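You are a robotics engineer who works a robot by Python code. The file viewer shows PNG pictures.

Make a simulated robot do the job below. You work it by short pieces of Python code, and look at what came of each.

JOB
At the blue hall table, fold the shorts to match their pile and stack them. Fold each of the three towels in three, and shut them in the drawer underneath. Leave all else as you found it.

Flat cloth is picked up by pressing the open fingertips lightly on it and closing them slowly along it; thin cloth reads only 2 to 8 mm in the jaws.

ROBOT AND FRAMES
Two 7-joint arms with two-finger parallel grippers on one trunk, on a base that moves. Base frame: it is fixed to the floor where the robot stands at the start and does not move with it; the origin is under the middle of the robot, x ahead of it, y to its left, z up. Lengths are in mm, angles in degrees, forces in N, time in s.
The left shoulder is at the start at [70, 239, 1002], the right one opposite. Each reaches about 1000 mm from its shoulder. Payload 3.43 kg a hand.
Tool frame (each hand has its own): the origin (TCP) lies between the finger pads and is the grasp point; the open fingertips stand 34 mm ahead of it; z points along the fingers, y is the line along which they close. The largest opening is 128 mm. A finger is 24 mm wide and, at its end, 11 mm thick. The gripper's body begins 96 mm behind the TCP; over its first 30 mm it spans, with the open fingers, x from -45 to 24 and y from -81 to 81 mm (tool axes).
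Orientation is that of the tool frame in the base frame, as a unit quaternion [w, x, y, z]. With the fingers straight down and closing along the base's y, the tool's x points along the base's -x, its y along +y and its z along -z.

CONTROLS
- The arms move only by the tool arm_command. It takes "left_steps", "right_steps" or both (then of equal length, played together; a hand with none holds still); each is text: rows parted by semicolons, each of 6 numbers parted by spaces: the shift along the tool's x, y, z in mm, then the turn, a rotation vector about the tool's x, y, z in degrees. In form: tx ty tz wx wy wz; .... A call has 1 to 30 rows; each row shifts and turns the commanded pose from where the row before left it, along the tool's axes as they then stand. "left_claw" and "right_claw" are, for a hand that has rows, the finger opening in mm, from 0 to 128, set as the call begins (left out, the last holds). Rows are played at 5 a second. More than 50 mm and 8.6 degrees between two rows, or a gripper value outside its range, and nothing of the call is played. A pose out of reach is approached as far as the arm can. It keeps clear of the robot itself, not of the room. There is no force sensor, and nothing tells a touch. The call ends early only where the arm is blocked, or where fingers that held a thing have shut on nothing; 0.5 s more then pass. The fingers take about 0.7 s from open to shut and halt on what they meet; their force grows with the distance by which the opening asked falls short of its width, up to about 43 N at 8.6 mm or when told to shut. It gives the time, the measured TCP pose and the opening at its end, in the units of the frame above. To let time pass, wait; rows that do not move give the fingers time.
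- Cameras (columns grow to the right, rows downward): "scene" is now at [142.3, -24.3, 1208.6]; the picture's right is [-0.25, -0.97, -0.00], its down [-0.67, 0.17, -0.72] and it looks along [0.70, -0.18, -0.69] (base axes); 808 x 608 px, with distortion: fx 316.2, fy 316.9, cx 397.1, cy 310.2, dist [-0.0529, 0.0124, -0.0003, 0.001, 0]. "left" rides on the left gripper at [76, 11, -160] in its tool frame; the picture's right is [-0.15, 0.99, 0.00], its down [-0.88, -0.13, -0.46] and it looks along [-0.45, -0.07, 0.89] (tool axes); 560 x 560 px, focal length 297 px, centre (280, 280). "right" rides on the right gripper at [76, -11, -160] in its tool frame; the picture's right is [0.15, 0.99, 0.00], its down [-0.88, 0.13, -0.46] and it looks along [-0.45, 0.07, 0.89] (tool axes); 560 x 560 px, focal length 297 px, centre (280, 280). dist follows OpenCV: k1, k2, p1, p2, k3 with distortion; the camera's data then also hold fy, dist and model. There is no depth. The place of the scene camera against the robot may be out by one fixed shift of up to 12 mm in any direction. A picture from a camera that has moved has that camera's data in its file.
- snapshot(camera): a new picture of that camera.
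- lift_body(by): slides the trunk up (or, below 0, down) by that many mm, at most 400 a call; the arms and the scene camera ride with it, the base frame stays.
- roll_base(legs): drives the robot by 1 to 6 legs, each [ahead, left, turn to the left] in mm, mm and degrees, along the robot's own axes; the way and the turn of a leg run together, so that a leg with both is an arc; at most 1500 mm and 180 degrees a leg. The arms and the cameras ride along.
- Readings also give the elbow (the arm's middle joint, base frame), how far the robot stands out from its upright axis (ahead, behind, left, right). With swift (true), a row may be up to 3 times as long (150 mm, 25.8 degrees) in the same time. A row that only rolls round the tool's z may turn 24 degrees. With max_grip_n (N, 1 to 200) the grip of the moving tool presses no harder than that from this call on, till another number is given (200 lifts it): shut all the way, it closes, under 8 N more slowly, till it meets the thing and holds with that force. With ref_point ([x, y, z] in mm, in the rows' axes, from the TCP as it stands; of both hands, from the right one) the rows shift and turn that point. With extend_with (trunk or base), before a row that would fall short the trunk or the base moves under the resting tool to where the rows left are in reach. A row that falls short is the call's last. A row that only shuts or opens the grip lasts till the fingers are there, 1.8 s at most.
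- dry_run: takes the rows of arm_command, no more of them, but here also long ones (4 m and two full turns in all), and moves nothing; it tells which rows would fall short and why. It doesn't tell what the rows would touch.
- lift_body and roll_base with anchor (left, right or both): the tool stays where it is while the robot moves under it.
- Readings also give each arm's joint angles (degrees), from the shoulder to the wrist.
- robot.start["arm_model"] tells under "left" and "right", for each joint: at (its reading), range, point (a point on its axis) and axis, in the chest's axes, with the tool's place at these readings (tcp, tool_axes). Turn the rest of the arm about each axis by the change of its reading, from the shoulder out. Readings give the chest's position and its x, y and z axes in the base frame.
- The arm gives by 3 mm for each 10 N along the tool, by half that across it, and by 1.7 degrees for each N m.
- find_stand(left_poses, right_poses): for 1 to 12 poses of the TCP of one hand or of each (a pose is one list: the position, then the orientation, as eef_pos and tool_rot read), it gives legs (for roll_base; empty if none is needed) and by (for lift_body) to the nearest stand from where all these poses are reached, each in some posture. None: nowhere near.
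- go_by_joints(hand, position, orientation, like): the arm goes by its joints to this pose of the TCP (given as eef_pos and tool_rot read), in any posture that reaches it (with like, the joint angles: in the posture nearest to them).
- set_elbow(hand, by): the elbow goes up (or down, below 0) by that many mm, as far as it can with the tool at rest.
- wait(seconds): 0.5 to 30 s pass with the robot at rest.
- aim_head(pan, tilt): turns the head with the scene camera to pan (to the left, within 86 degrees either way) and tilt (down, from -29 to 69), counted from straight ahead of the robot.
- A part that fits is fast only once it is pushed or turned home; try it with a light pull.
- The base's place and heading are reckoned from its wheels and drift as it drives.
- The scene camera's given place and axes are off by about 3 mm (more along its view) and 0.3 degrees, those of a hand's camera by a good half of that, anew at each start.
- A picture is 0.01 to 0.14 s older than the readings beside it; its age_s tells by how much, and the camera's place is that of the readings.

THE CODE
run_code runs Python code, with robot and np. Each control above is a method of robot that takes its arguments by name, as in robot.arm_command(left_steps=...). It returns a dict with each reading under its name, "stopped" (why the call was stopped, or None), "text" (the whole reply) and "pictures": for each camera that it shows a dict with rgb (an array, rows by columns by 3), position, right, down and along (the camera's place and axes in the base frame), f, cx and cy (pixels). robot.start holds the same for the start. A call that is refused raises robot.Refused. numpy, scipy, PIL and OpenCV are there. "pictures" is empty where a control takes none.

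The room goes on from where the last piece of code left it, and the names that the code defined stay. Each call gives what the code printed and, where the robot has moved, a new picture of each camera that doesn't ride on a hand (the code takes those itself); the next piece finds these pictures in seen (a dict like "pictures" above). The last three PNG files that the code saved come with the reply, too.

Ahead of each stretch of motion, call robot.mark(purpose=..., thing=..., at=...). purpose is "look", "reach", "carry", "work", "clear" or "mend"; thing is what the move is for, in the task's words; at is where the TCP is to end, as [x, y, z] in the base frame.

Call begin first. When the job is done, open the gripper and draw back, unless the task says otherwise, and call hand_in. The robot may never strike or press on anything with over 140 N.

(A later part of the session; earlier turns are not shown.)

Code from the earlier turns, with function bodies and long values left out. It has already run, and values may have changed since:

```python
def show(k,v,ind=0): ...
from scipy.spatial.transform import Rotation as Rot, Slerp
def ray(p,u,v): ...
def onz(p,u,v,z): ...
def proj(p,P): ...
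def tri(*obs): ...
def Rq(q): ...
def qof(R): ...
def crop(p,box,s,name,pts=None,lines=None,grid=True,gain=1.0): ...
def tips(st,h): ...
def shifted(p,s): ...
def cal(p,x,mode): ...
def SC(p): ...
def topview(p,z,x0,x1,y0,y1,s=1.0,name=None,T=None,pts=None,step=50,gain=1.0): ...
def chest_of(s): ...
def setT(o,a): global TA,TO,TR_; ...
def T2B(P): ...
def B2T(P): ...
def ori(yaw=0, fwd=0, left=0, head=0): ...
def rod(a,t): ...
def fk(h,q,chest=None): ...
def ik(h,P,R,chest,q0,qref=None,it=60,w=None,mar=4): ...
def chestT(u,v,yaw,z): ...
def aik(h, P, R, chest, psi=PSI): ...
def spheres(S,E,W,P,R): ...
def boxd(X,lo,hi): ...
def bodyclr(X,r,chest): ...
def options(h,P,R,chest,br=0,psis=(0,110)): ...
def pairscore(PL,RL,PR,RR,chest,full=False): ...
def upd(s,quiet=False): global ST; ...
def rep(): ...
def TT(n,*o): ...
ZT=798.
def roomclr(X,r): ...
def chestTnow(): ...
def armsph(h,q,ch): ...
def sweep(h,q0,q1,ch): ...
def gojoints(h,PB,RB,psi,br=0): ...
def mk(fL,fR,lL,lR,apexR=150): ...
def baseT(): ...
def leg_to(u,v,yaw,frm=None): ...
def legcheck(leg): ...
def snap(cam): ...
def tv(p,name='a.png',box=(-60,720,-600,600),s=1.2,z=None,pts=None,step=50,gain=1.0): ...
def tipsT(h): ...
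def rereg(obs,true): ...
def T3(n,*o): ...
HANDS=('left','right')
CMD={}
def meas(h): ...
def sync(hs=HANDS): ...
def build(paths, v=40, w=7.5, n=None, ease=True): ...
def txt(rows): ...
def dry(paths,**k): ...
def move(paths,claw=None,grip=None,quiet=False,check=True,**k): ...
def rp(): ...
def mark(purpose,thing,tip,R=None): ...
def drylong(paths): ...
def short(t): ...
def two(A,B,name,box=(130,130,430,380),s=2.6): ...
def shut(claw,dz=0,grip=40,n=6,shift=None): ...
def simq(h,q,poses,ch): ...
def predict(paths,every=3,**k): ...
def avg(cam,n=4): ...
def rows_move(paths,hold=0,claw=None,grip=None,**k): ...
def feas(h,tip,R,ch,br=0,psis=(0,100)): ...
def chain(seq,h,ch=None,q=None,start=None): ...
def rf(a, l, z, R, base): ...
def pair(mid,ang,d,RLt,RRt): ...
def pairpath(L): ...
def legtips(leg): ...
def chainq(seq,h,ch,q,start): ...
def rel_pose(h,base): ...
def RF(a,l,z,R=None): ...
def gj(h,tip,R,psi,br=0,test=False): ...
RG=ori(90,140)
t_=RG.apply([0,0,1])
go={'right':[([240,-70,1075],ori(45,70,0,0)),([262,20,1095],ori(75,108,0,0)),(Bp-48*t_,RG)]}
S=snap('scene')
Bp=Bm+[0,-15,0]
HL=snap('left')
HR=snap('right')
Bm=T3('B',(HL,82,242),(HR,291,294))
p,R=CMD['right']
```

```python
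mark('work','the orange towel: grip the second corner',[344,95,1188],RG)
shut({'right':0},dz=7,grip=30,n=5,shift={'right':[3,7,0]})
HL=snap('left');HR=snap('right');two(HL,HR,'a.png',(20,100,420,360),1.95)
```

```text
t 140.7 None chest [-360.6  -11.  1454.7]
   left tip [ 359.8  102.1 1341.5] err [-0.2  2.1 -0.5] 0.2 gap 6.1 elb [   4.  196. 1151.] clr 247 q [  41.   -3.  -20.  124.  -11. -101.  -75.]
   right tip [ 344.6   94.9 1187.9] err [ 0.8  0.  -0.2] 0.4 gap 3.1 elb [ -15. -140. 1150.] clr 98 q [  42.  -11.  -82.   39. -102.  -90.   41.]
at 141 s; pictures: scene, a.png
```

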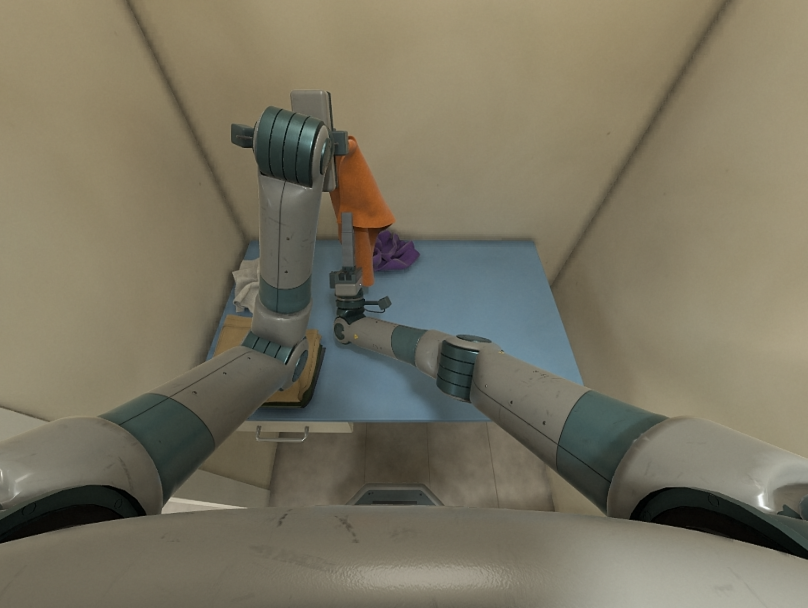

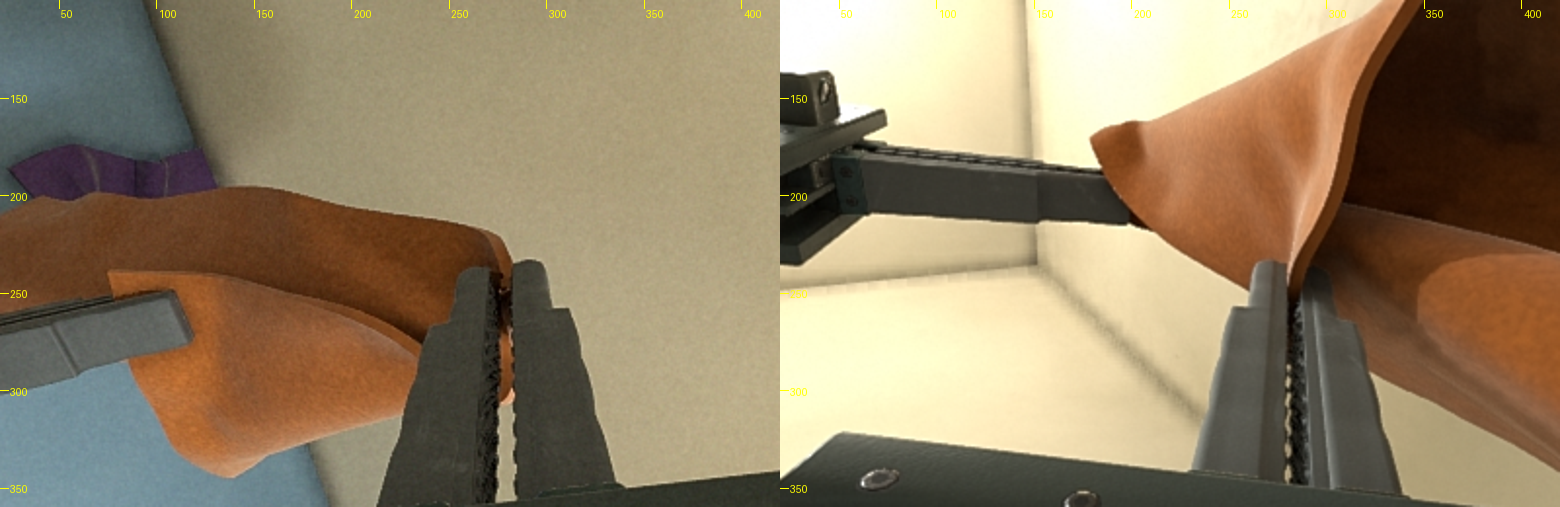

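```python
def po(yaw,f,l=0): return Rot.from_euler('y',-f,degrees=True)*Rot.from_euler('x',l,degrees=True)*ori(yaw)
go={'left':[([358,100,1335],po(-90,65)),([352,100,1305],po(-90,63)),([345,100,1270],po(-90,60))],
    'right':[([295,45,1205],po(90,120,15)),([285,-35,1235],po(90,88,35)),([345,-68,1268],po(90,60,48))]}
predict(go,v=30,w=7,every=3)
mark('work','the orange towel: spread it between the hands',[345,-68,1268],po(90,60,48))
ok=move(go,v=30,w=7)
S=snap('scene');HL=snap('left');HR=snap('right');two(HL,HR,'a.png',(0,0,560,420),1.4);crop(S,(290,110,520,330),4.5,'b.png',gain=1.3)
```

```text
left 15 rows
    2 [ 359.  100. 1338.] q [  40.   -3.  -21.  123.  -11. -100.  -74.] e 0 elb [   4.  197. 1147.] clr 244 104
    5 [ 357.  100. 1328.] q [  39.   -3.  -21.  123.  -11. -100.  -74.] e 0 elb [  -1.  198. 1142.] clr 239 101
    8 [ 353.  100. 1311.] q [  37.   -2.  -21.  124.  -11. -100.  -74.] e 0 elb [ -11.  199. 1133.] clr 230 95
    11 [ 349.  100. 1290.] q [ 36.  -2. -21. 123. -11. -99. -74.] e 0 elb [ -21.  201. 1124.] clr 222 89
    14 [ 345.  100. 1270.] q [ 34.  -2. -21. 123. -11. -99. -73.] e 0 elb [ -31.  202. 1116.] clr 215 83
right 15 rows
    2 [ 305.   62. 1199.] q [ 38.  10. -82.  82. -93. -73.  20.] e 0 elb [ -27. -292. 1122.] clr 154 118
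    5 [ 290.   19. 1214.] q [ 39.  25. -80. 108. -70. -58.   6.] e 0 elb [ -37. -404. 1147.] clr 226 181
    8 [ 285.  -25. 1230.] q [ 48.  39. -80. 123. -39. -48.  -1.] e 0 elb [ -29. -495. 1223.] clr 135 221
    11 [ 301.  -53. 1249.] q [ 64.  48. -85. 124.  -6. -34.  -1.] e 0 elb [ -13. -547. 1324.] clr 83 276
    14 [ 345.  -68. 1268.] q [  88.   48. -103.  111.   25.  -13.   -5.] e 0 elb [  15. -548. 1438.] clr 82 294
every row is in reach
t 148.0 None chest [-360.7  -13.3 1455.2]
   left tip [ 344.6  100.2 1269.9] err [-0.4  0.2 -0.1] 0.3 gap 6.1 elb [ -34.  205. 1116.] clr 215 q [ 34.  -1. -21. 124. -11. -99. -73.]
   right tip [ 345.4  -67.7 1267.1] err [ 0.4  0.3 -0.9] 0.2 gap 3.1 elb [  14. -548. 1442.] clr 82 q [  89.   48. -104.  112.   23.  -14.   -3.]
at 148 s; pictures: scene, a.png, b.png
```

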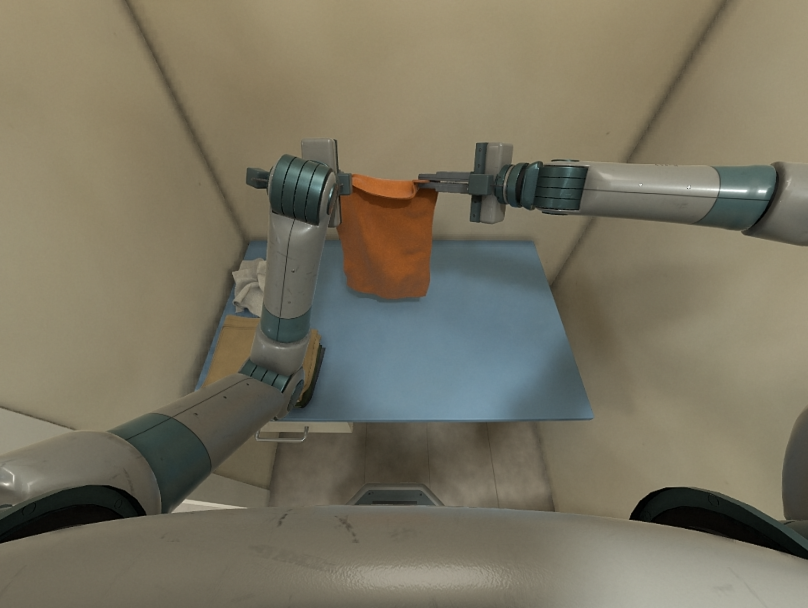

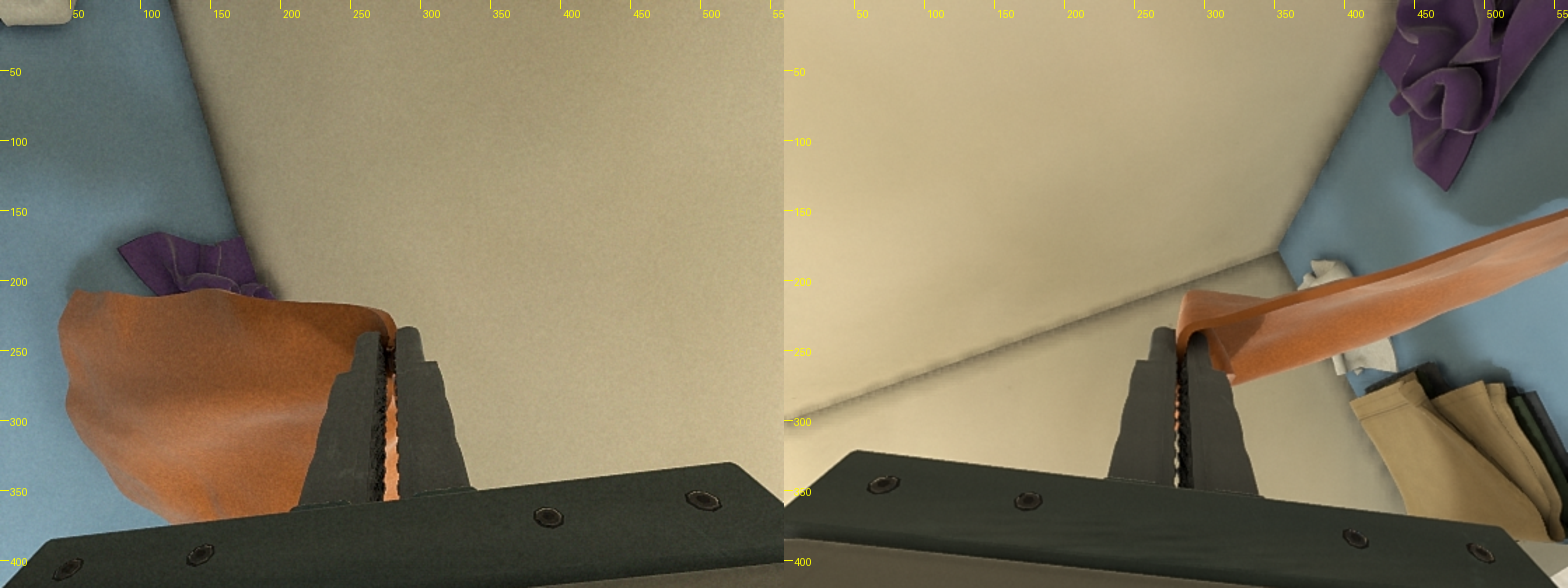

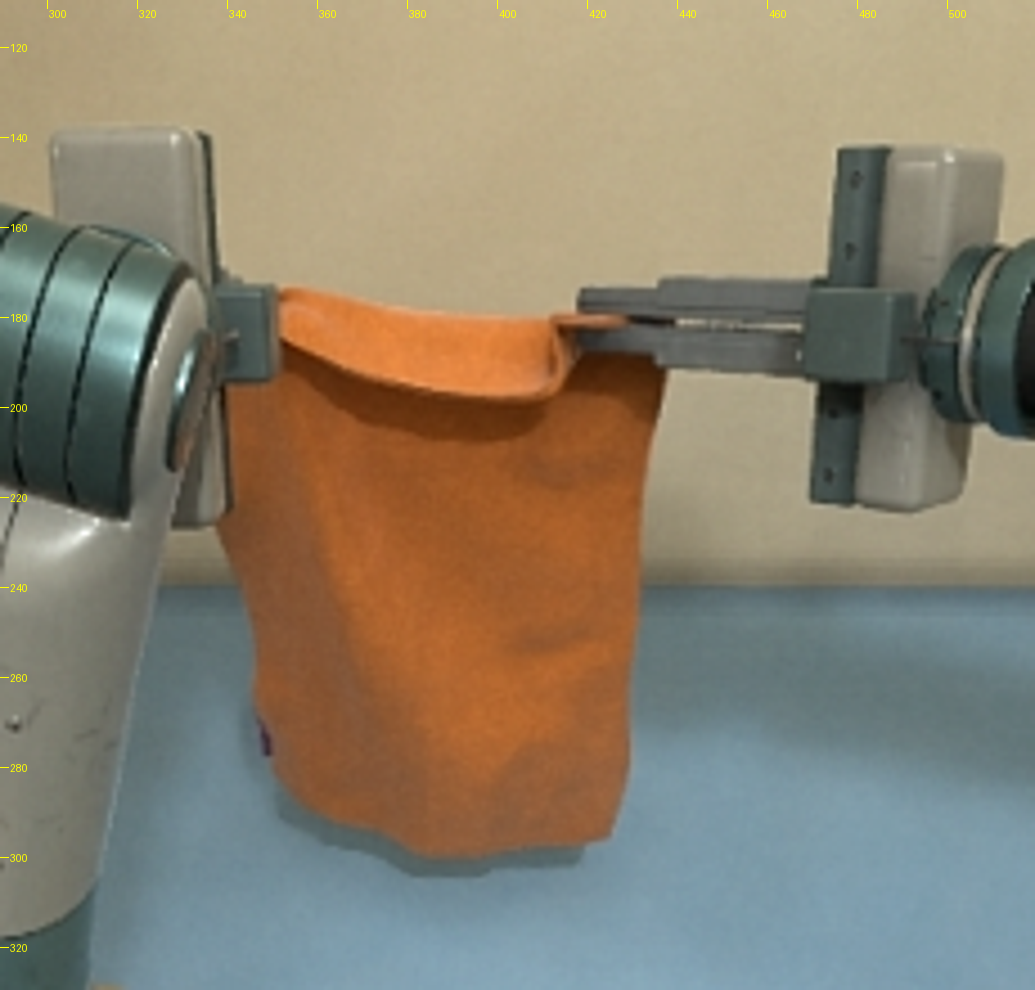

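```python
S=snap('scene');HL=snap('left')
def onu(p,x,y,u):
    o,d=ray(p,x,y);o=B2T(o);d=TR_.inv().apply(d);return o+d*(u-o[0])/d[0]
crop(S,(320,160,450,320),6.5,'a.png',gain=1.3);crop(HL,(0,180,300,390),4.5,'b.png',gain=1.3)
for u in(345,365,385): print(u,[onu(S,x,y,u).round() for x,y in((437,192),(425,295),(388,299.5),(351,283),(338,228),(430,260))])
```

```text
345 [array([ 345., -104., 1239.]), array([ 345., -105.,  885.]), array([345.,   7., 862.]), array([345., 112., 940.]), array([ 345.,  120., 1141.]), array([ 345., -107., 1035.])]
365 [array([ 365., -106., 1225.]), array([ 365., -108.,  860.]), array([365.,   8., 836.]), array([365., 116., 916.]), array([ 365.,  124., 1124.]), array([ 365., -110., 1014.])]
385 [array([ 385., -109., 1211.]), array([ 385., -111.,  834.]), array([385.,   9., 809.]), array([385., 121., 893.]), array([ 385.,  129., 1107.]), array([ 385., -113.,  993.])]
at 152 s; pictures: a.png, b.png
```

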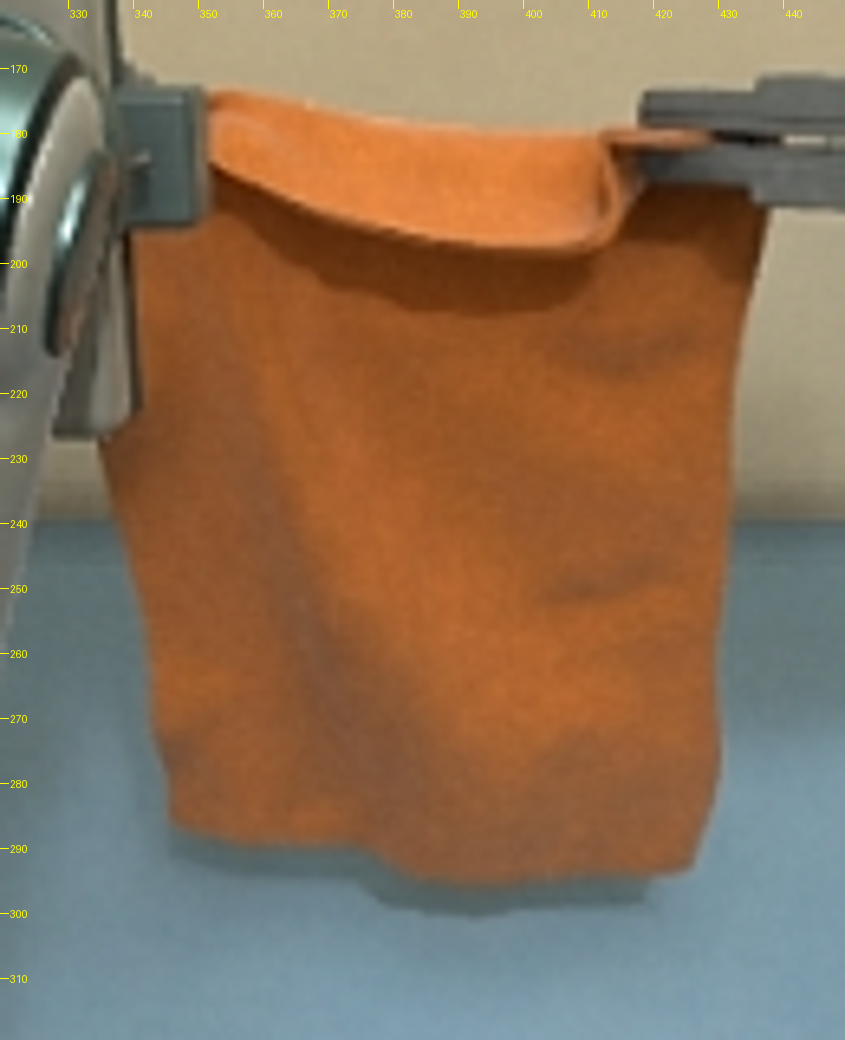

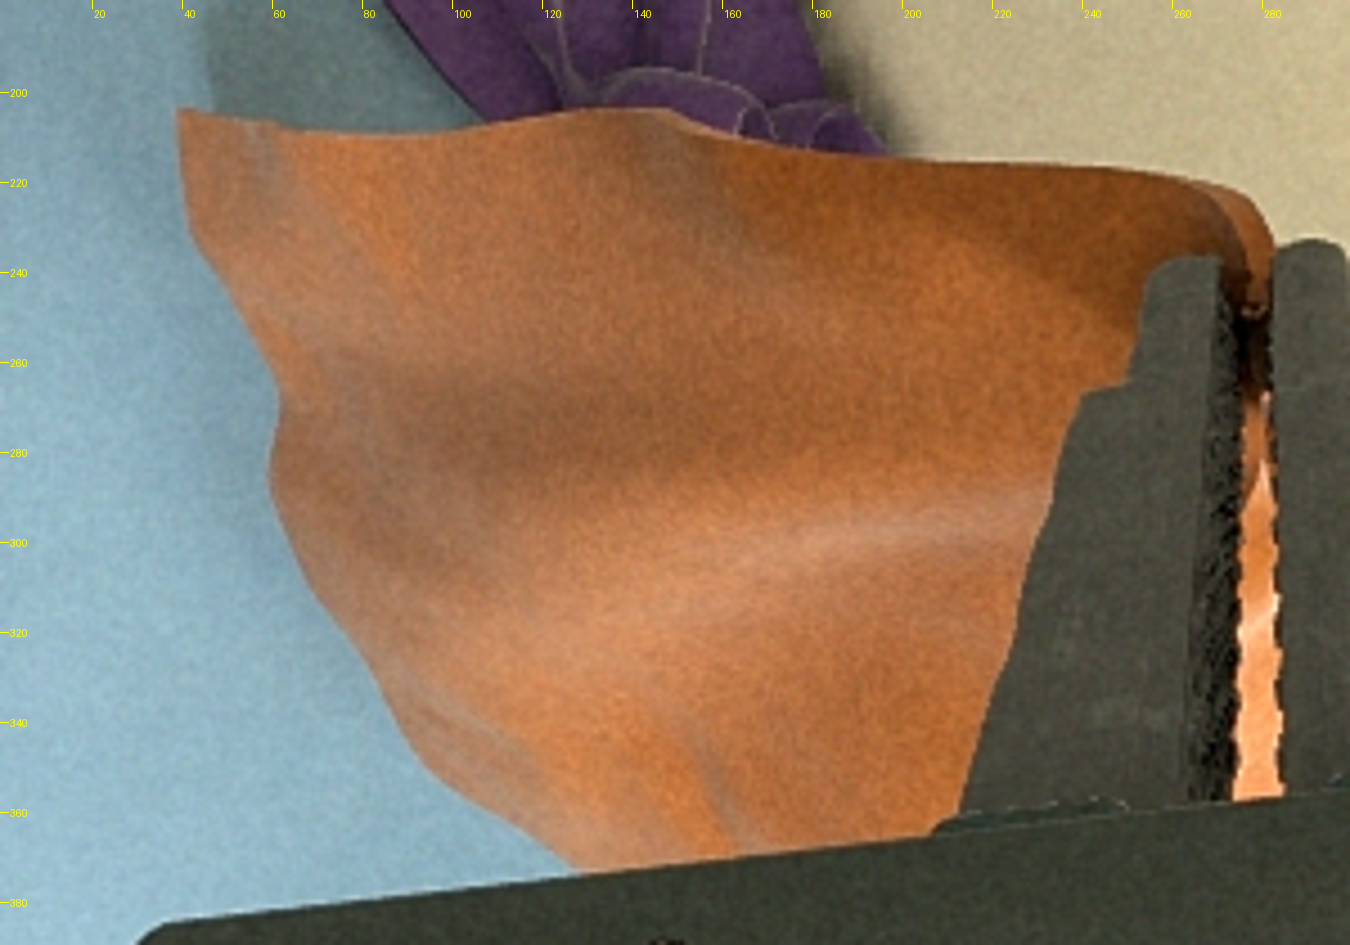

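```python
mark('work','the orange towel: lay it flat',[50,100,940],po(-90,35))
upd(robot.set_elbow(hand='right',by=-260),True);rp()
def both(L,vl,vr,lr=45,ll=0):
    return {'left':[([u,vl,z],po(-90,f,ll)) for u,z,f in L],'right':[([u,vr,z],po(90,f,lr)) for u,z,f in L]}
go=both([(338,1215,58),(300,1165,55),(200,1075,48),(110,995,42),(45,940,36)],100,-76)
predict(go,v=32,every=3)
```

```text
t 154.4 None chest [-360.8  -12.5 1453.9]
   left tip [ 344.8  100.7 1269.8] err [-0.2  0.7 -0.2] 0.3 gap 6.1 elb [ -33.  205. 1116.] clr 214 q [ 34.  -2. -21. 124. -11. -99. -73.]
   right tip [ 345.6  -67.3 1266.9] err [ 0.6  0.7 -1.1] 0.2 gap 3.1 elb [ -34. -457. 1184.] clr 173 q [ 40.  31. -30. 112.  61. -54. -73.]
left 16 rows
    2 [ 329.  100. 1197.] q [ 26.  -0. -23. 123. -11. -94. -71.] e 0 elb [ -79.  214. 1083.] clr 192 62
    5 [ 265.  100. 1130.] q [ 16.   1. -25. 128. -14. -94. -70.] e 0 elb [-148.  223. 1050.] clr 192 39
    8 [ 195.  100. 1070.] q [  6.   3. -28. 133. -16. -93. -68.] e 0 elb [-222.  234. 1031.] clr 226 31
    11 [ 126.  100. 1009.] q [ -5.   5. -30. 135. -19. -90. -65.] e 0 elb [-301.  249. 1025.] clr 266 8
    14 [ 57. 100. 950.] q [-14.   7. -32. 134. -20. -86. -63.] e 0 elb [-371.  264. 1033.] clr 284 -1
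    15 [ 45. 100. 940.] q [-15.   7. -32. 134. -20. -85. -62.] e 0 elb [-381.  266. 1035.] clr 287 -6
right 16 rows
    2 [ 329.  -76. 1197.] q [ 33.  32. -31. 112.  56. -52. -72.] e 0 elb [ -67. -461. 1157.] clr 169 209
    5 [ 265.  -76. 1130.] q [ 23.  34. -32. 118.  52. -50. -69.] e 0 elb [-126. -475. 1129.] clr 155 207
    8 [ 195.  -76. 1070.] q [ 13.  36. -32. 123.  49. -48. -67.] e 0 elb [-189. -486. 1111.] clr 144 210
    11 [ 126.  -76. 1009.] q [  2.  37. -33. 125.  45. -45. -67.] e 0 elb [-251. -493. 1102.] clr 128 182
    14 [ 57. -76. 950.] q [ -6.  38. -34. 124.  43. -41. -68.] e 0 elb [-306. -498. 1103.] clr 128 136
    15 [ 45. -76. 940.] q [ -8.  38. -34. 124.  43. -41. -68.] e 0 elb [-314. -498. 1104.] clr 129 125
every row is in reach
at 154 s; pictures: scene
```

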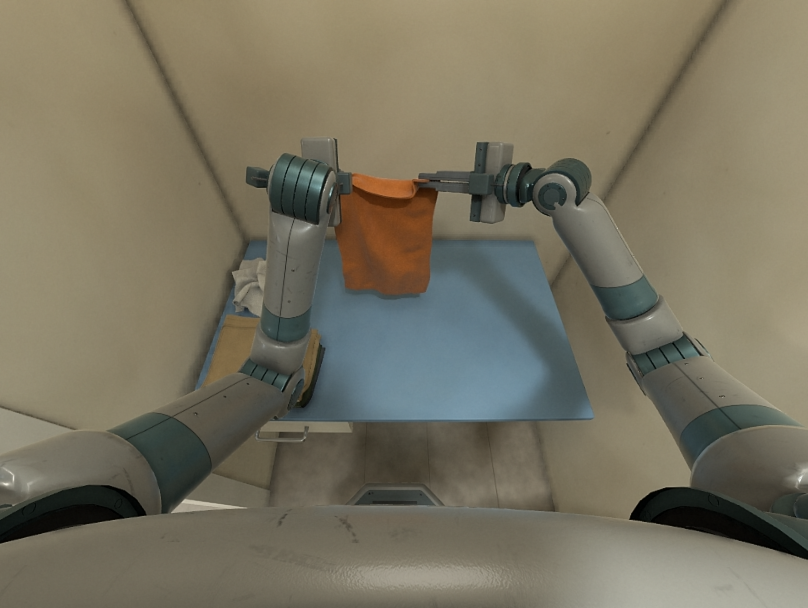

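```python
ok=move(go,v=30)
S=snap('scene');HL=snap('left');HR=snap('right');two(HL,HR,'a.png',(0,0,560,420),1.4);tv(S,'b.png',(-40,500,-250,250),2,z=ZT+4,step=25)
```

```text
t 159.5 None chest [-365.   -12.9 1454.3]
   left tip [ 45.  100.8 940.4] err [0.  0.8 0.4] 0.2 gap 6.0 elb [-384.  264. 1036.] clr 290 q [-16.   7. -31. 134. -20. -85. -63.]
   right tip [ 45.4 -75.4 939.3] err [ 0.4  0.6 -0.7] 0.3 gap 3.1 elb [-316. -494. 1101.] clr 126 q [ -8.  37. -34. 124.  43. -42. -68.]
at 160 s; pictures: scene, a.png, b.png
```

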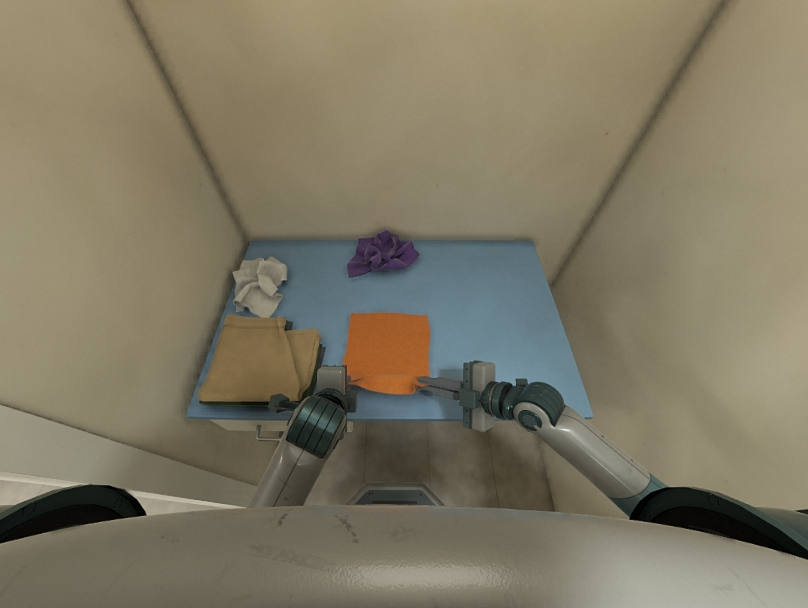

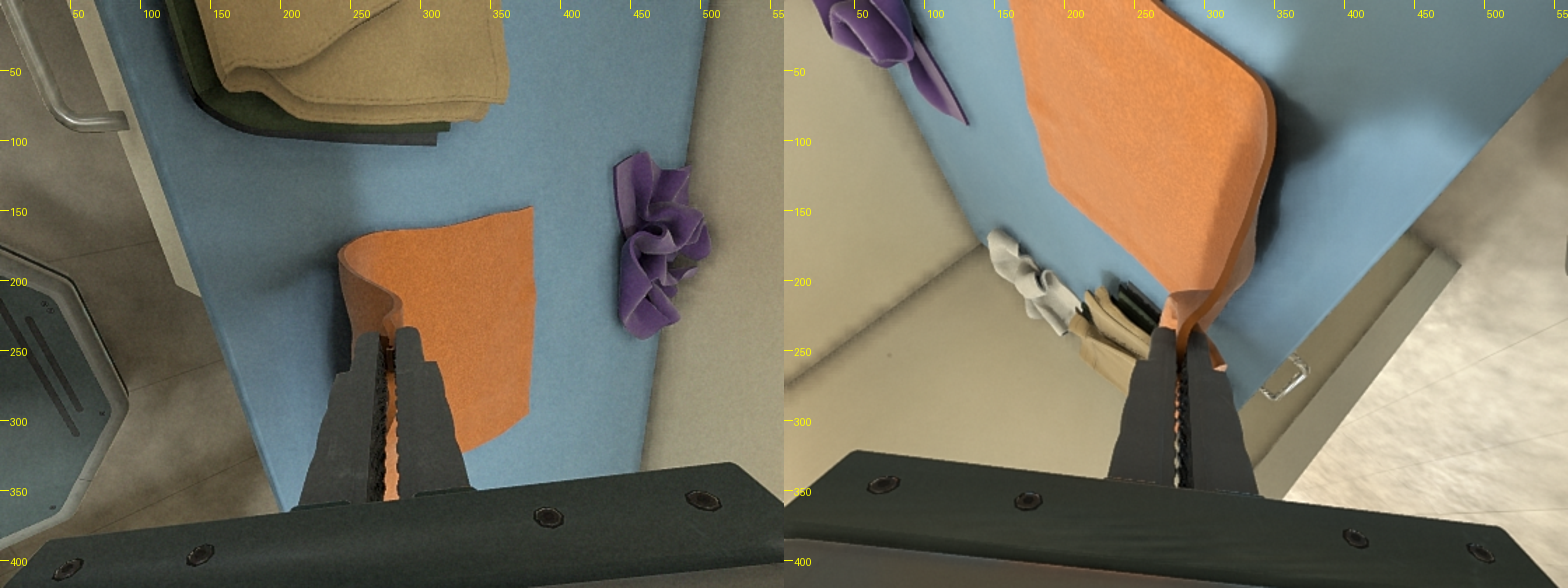

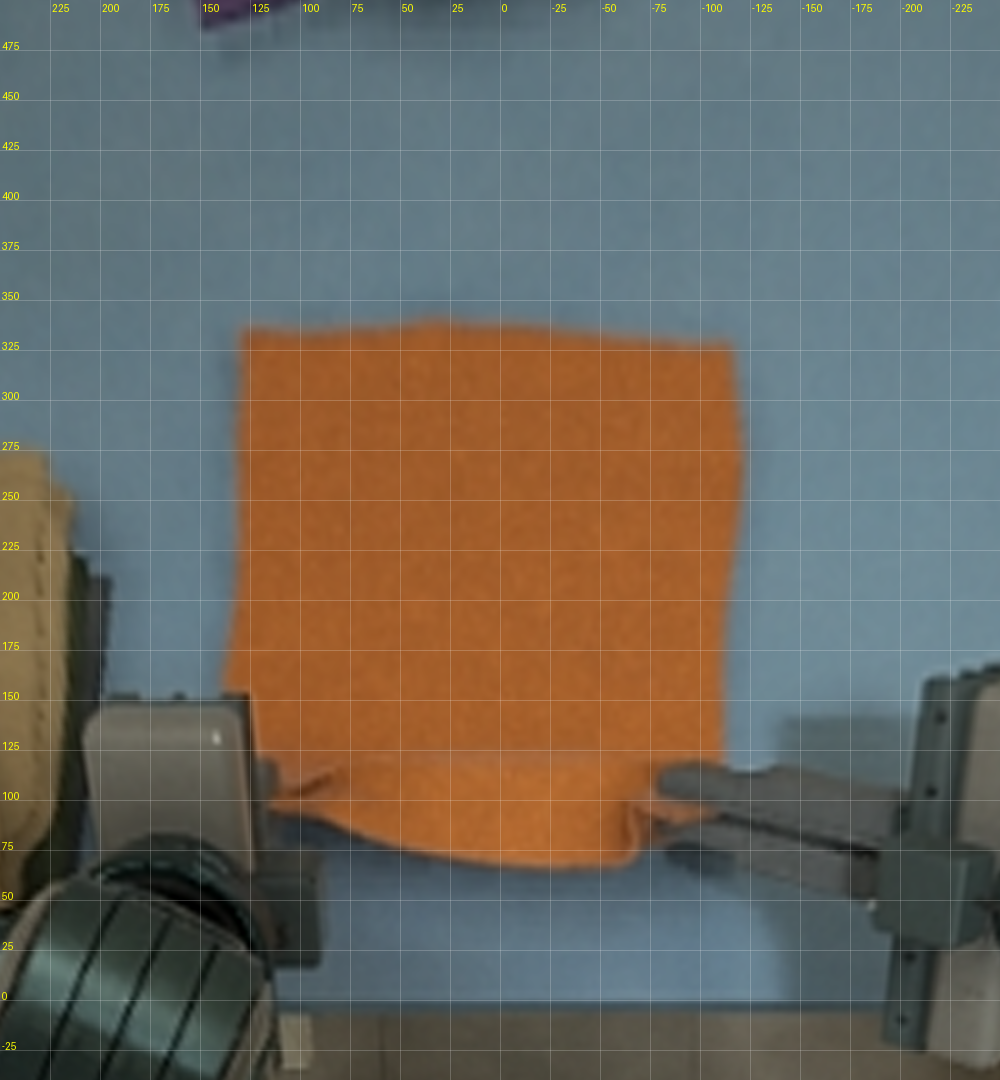

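```python
def onv(p,x,y,v):
    o,d=ray(p,x,y);o=B2T(o);d=TR_.inv().apply(d);return o+d*(v-o[1])/d[1]
crop(HL,(220,130,400,290),6,'a.png',gain=1.3);crop(HR,(230,0,380,290),3.6,'b.png')
for v in(120,130):
    P=np.array([onv(HL,x,y,v) for x,y in((380,147),(320,161),(280,164),(255,168),(243,180),(246,192),(262,202),(283,210),(286,222),(278,240))]);print(P.round());print(np.linalg.norm(np.diff(P,axis=0),axis=1).sum())
P=np.array([onv(HR,x,y,-108) for x,y in((275,0),(320,36),(342,58),(351,88),(348,130),(330,180),(310,212),(292,228))]);print(P.round(),np.linalg.norm(np.diff(P,axis=0),axis=1).sum())
```

```text
[[429. 120. 728.]
 [295. 120. 713.]
 [273. 120. 630.]
 [237. 120. 602.]
 [151. 120. 708.]
 [103. 120. 800.]
 [ 82. 120. 867.]
 [ 73. 120. 912.]
 [ 54. 120. 941.]
 [ 29. 120. 966.]]
693.6020305293113
[[343. 130. 795.]
 [233. 130. 782.]
 [215. 130. 714.]
 [184. 130. 690.]
 [114. 130. 778.]
 [ 74. 130. 854.]
 [ 57. 130. 908.]
 [ 49. 130. 946.]
 [ 34. 130. 970.]
 [ 14. 130. 990.]]
571.1729371902458
[[ 186. -108.  792.]
 [ 136. -108.  795.]
 [ 110. -108.  800.]
 [  87. -108.  819.]
 [  65. -108.  852.]
 [  48. -108.  893.]
 [  42. -108.  920.]
 [  43. -108.  936.]] 233.65224000729873
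at 160 s; pictures: a.png, b.png
```

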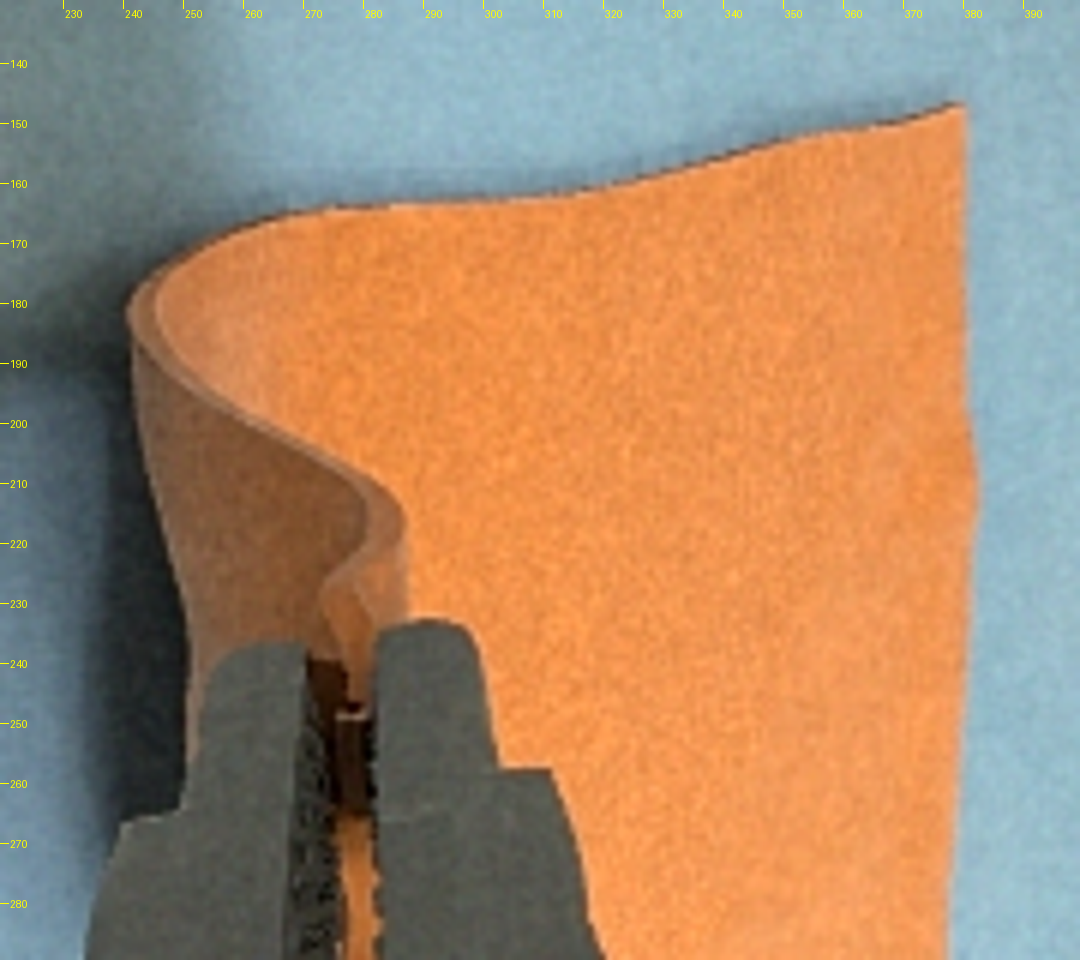

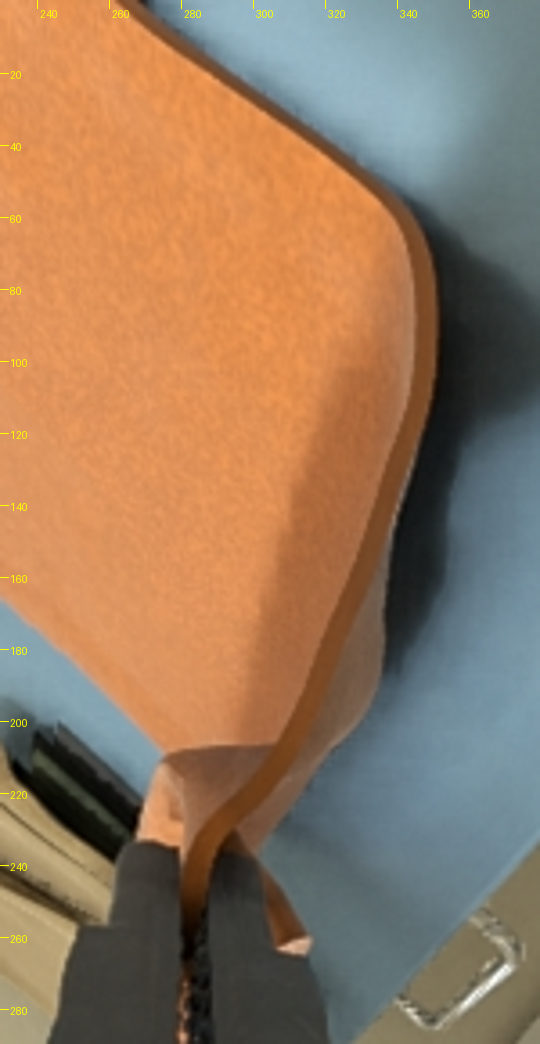

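```python
go=both([(42,915,28),(64,895,14),(104,866,-3),(139,826,-16)],101,-78,lr=42)
predict(go,v=22,every=3)
mark('work','the orange towel: fold the first third',[139,101,826],po(-90,-16))
ok=move(go,v=22)
S=snap('scene');HL=snap('left');HR=snap('right');two(HL,HR,'a.png',(0,0,560,420),1.4);tv(S,'b.png',(-40,400,-250,250),2,z=ZT+8,step=25)
```

```text
left 9 rows
    2 [ 55. 101. 901.] q [  -6.    3.  -26.  125.   -8. -102.  -67.] e 0 elb [-312.  236. 1025.] clr 259 13
    5 [104. 101. 866.] q [  19.   14.  -39.  101.   26. -109.  -47.] e 0 elb [-136.  313. 1066.] clr 180 107
    8 [139. 101. 826.] q [  28.    9.  -38.   76.   32. -108.  -55.] e 0 elb [ -76.  276. 1090.] clr 198 100
right 9 rows
    2 [ 55. -78. 901.] q [  1.  35. -35. 117.  52. -55. -61.] e 0 elb [-267. -478. 1092.] clr 117 159
    5 [104. -78. 866.] q [ 16.  29. -38.  95.  70. -69. -60.] e 0 elb [-169. -441. 1092.] clr 142 177
    8 [139. -78. 826.] q [ 25.  22. -40.  73.  78. -76. -66.] e 0 elb [-106. -394. 1098.] clr 133 152
every row is in reach
t 162.6 None chest [-361.8  -12.7 1454.6]
   left tip [139.5 101.3 826.2] err [0.5 0.3 0.2] 0.2 gap 5.8 elb [-111.  208. 1068.] clr 189 q [  22.   -1.  -19.   78.   11. -114.  -70.]
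   right tip [139.9 -78.1 825.8] err [ 0.9 -0.1 -0.2] 0.2 gap 3.1 elb [-108. -395. 1097.] clr 136 q [ 24.  22. -40.  74.  77. -77. -65.]
at 163 s; pictures: scene, a.png, b.png
```

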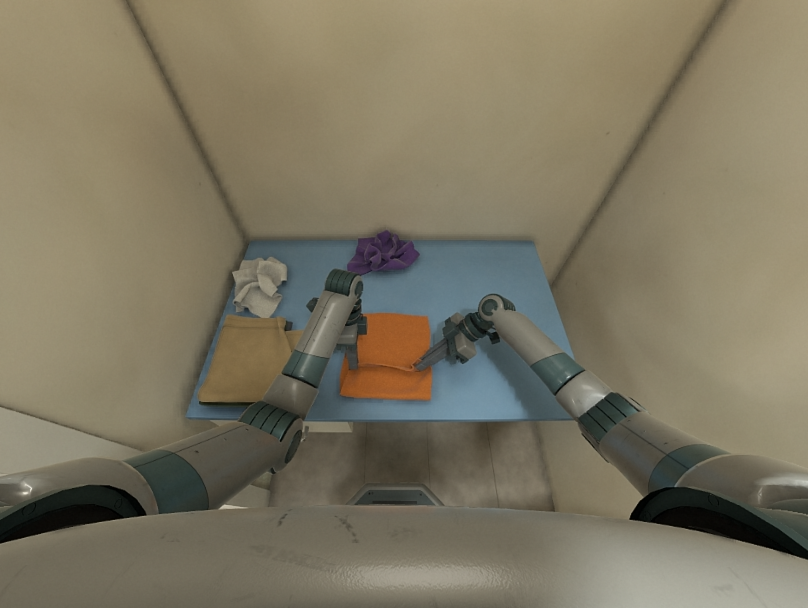

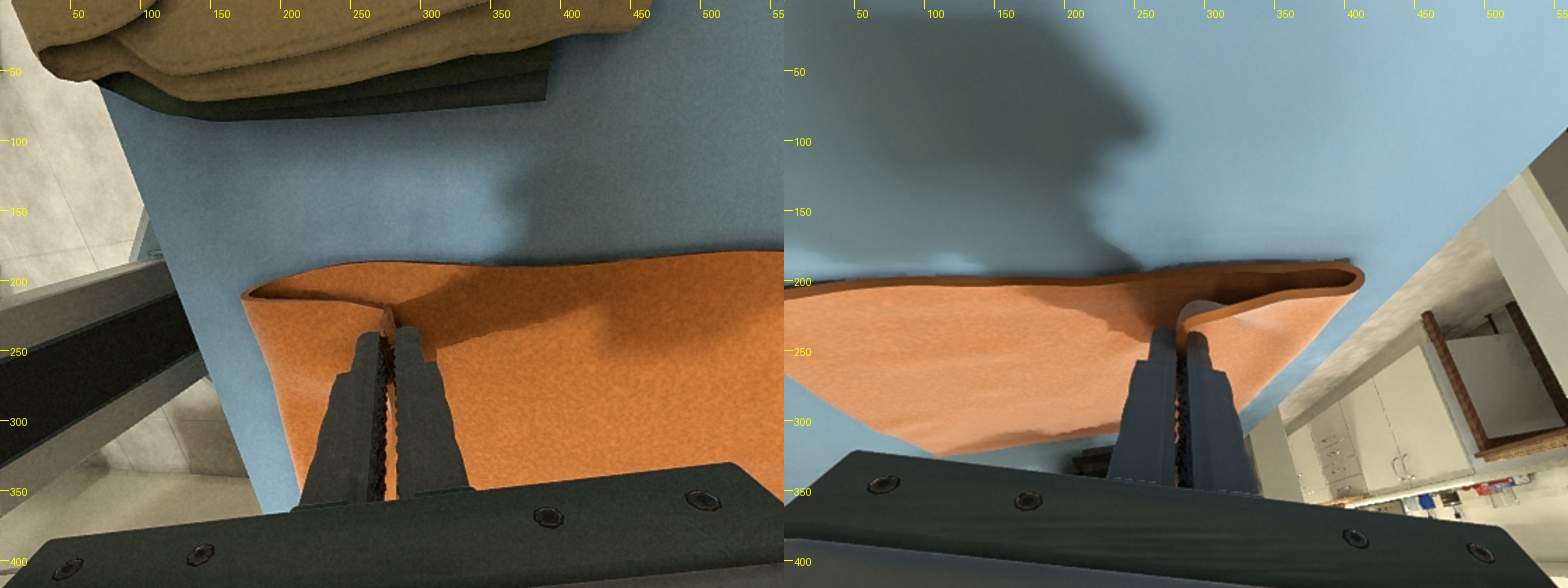

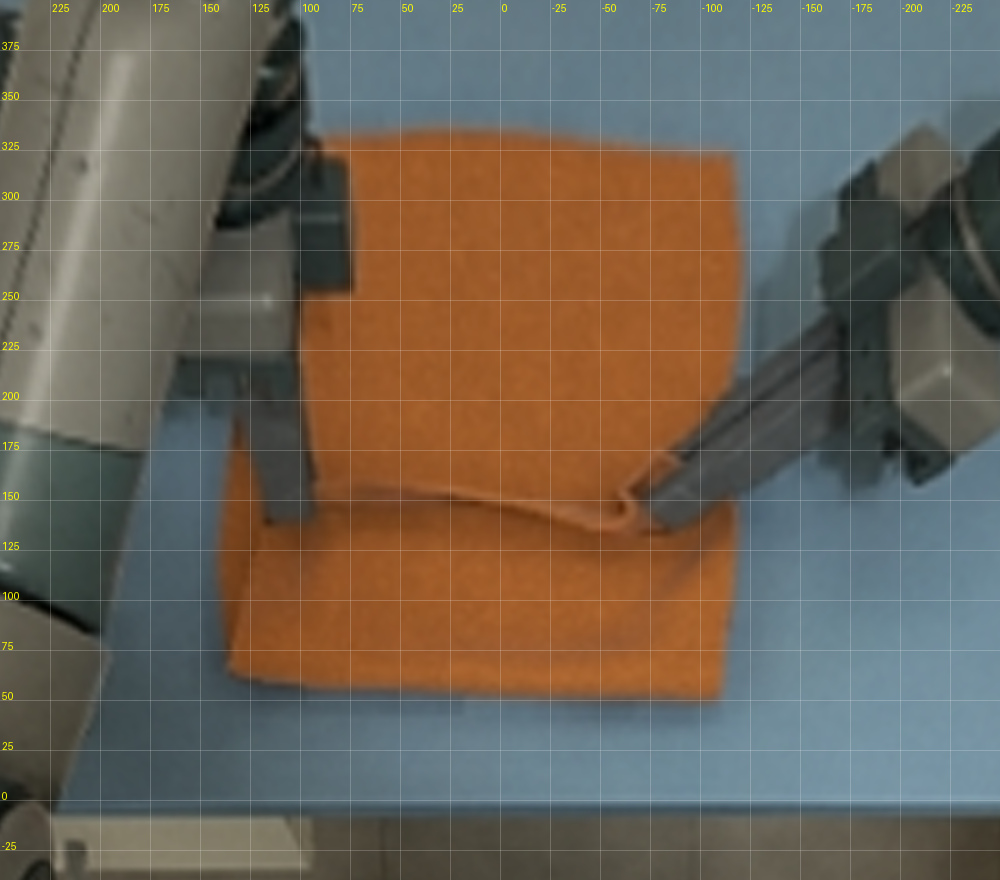

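```python
rel={'left':[([141,101,826],po(-90,-16)),([168,102,824],po(-90,-13)),([200,104,835],po(-90,-10)),([255,110,900],po(-90,-4)),([300,113,915],po(-90,-3))],
     'right':[([141,-78,826],po(90,-16,42)),([168,-79,824],po(90,-13,40)),([200,-82,835],po(90,-10,34)),([255,-90,900],po(90,-4,14)),([295,-95,915],po(90,-3,0))]}
predict(rel,v=28,every=4)
mark('reach','the orange towel, far corners',[312,113,800],po(-90,-3))
ok=rows_move(rel,hold=2,claw={'left':26,'right':26},v=28)
upd(robot.lift_body(by=-65),True)
for h in HANDS: CMD[h]=(CMD[h][0]+[0,0,-65],CMD[h][1])
rp()
S=snap('scene');HL=snap('left');HR=snap('right');two(HL,HR,'a.png',(0,0,560,420),1.4);tv(S,'b.png',(-40,400,-250,250),2,z=ZT+8,step=25)
```

```text
left 9 rows
    3 [217. 106. 852.] q [  28.   -1.  -19.   73.   10. -108.  -71.] e 0 elb [ -66.  208. 1092.] clr 197 66
    7 [288. 112. 913.] q [  36.   -1.  -18.   69.   11. -108.  -72.] e 0 elb [ -16.  208. 1129.] clr 226 96
    8 [300. 113. 915.] q [  38.   -2.  -18.   67.   11. -107.  -73.] e 0 elb [  -7.  207. 1137.] clr 234 101
right 9 rows
    3 [217. -84. 852.] q [ 35.  20. -45.  72.  65. -79. -59.] e 0 elb [ -43. -374. 1130.] clr 201 159
    7 [285. -94. 913.] q [ 49.  13. -57.  69.  50. -93. -47.] e 0 elb [  36. -321. 1191.] clr 288 167
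    8 [295. -95. 915.] q [ 51.  11. -58.  66.  48. -93. -47.] e 0 elb [  46. -307. 1200.] clr 297 166
every row is in reach
t 165.7 None chest [-360.1  -12.1 1454.6]
   left tip [300.4 113.2 915. ] err [ 0.4  0.2 -0. ] 0.4 gap 25.8 elb [  -9.  212. 1136.] clr 232 q [  38.   -1.  -18.   68.   12. -107.  -72.]
   right tip [295.4 -94.5 914.9] err [ 0.4  0.5 -0.1] 0.4 gap 26.0 elb [  44. -309. 1198.] clr 295 q [ 51.  12. -58.  67.  48. -94. -47.]
t 167.1 None chest [-360.1  -12.  1388.6]
   left tip [300.7 113.7 850.3] err [0.7 0.7 0.3] 0.2 gap 25.8 elb [ -10.  208. 1069.] clr 166 q [  38.   -1.  -17.   68.   11. -107.  -73.]
   right tip [295.4 -95.  850.2] err [0.4 0.  0.2] 0.3 gap 26.0 elb [  43. -310. 1133.] clr 229 q [ 51.  12. -58.  67.  48. -94. -47.]
at 167 s; pictures: scene, a.png, b.png
```

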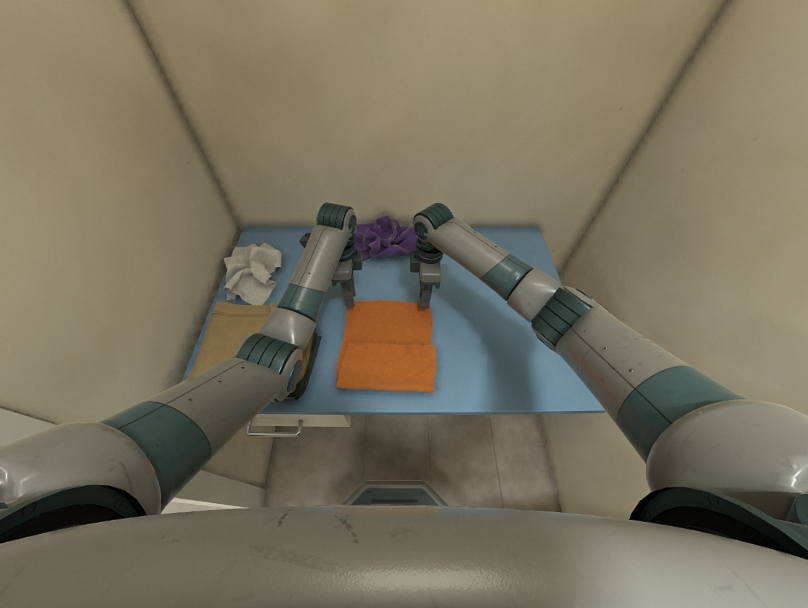

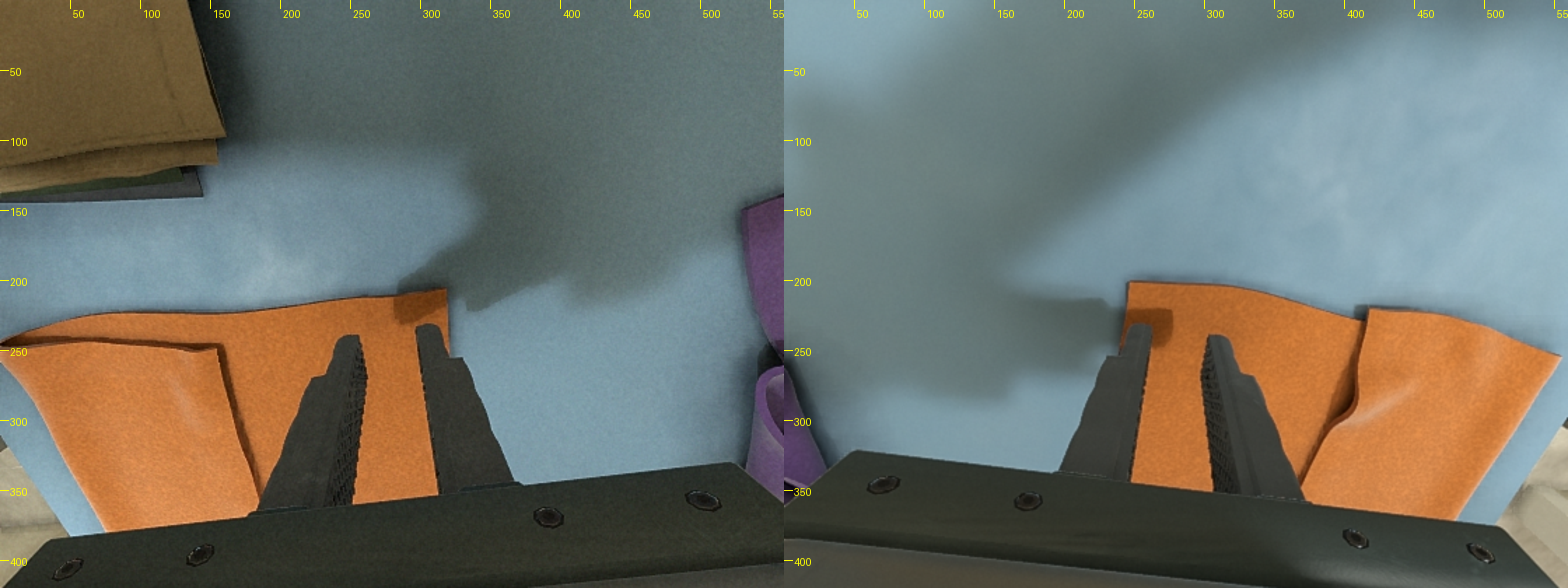

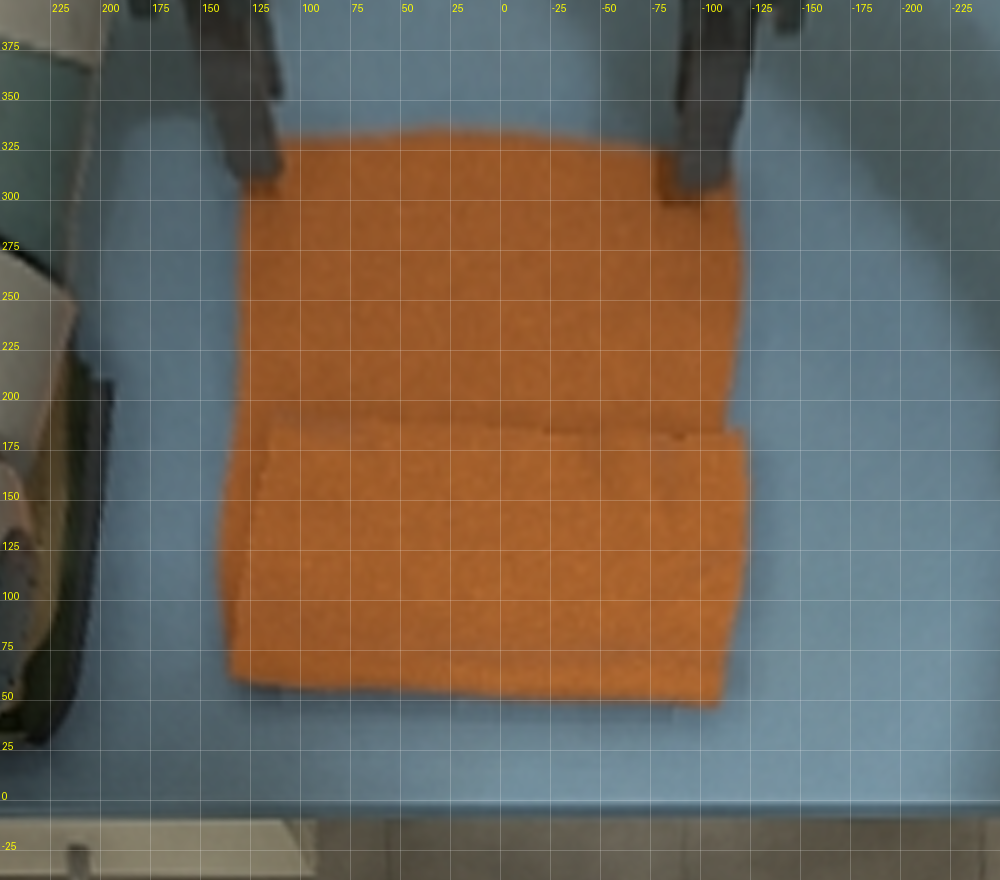

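```python
CL=B2T(onz(HL,318.5,206.5,803));CR=B2T(onz(HR,246,201.5,803));print(CL,CR)
pL=[CL[0]+5-23,CL[1]-17,798];pR=[CR[0]+6-23,CR[1]+17,798]
mark('work','the orange towel: pinch the far corners',pL,po(-90,-4))
ok=move({'left':[([pL[0]-1,pL[1],822],po(-90,-4)),(pL,po(-90,-4))],'right':[([pR[0]-1,pR[1],822],po(90,-4)),(pR,po(90,-4))]},claw={'left':46,'right':46},v=12)
shut({'left':0,'right':0},dz=1,grip=30,n=6)
HL=snap('left');HR=snap('right');two(HL,HR,'a.png',(60,120,500,380),1.8)
S=snap('scene');tv(S,'b.png',(-40,400,-250,250),2,z=ZT+8,step=25)
```

```text
[331.8 129.8 803. ] [ 322.9 -114.9  803. ]
t 169.0 None chest [-363.9  -11.9 1388.9]
   left tip [314.5 113.3 802.2] err [0.8 0.5 4.2] 0.2 gap 45.7 elb [   4.  201. 1083.] clr 180 q [ 40.  -2. -18.  54.  11. -97. -74.]
   right tip [306.7 -97.5 802.5] err [0.8 0.4 4.5] 0.4 gap 45.7 elb [  44. -283. 1130.] clr 189 q [ 50.   8. -58.  55.  47. -87. -53.]
t 171.0 None chest [-363.   -12.1 1388.7]
   left tip [314.2 112.8 802.7] err [0.4 0.  3.7] 0.3 gap 4.8 elb [   3.  201. 1082.] clr 180 q [ 40.  -2. -18.  55.  11. -98. -74.]
   right tip [306.2 -96.6 802.7] err [0.3 1.3 3.7] 0.3 gap 9.0 elb [  45. -280. 1130.] clr 188 q [ 50.   8. -58.  54.  47. -88. -53.]
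at 171 s; pictures: scene, a.png, b.png
```

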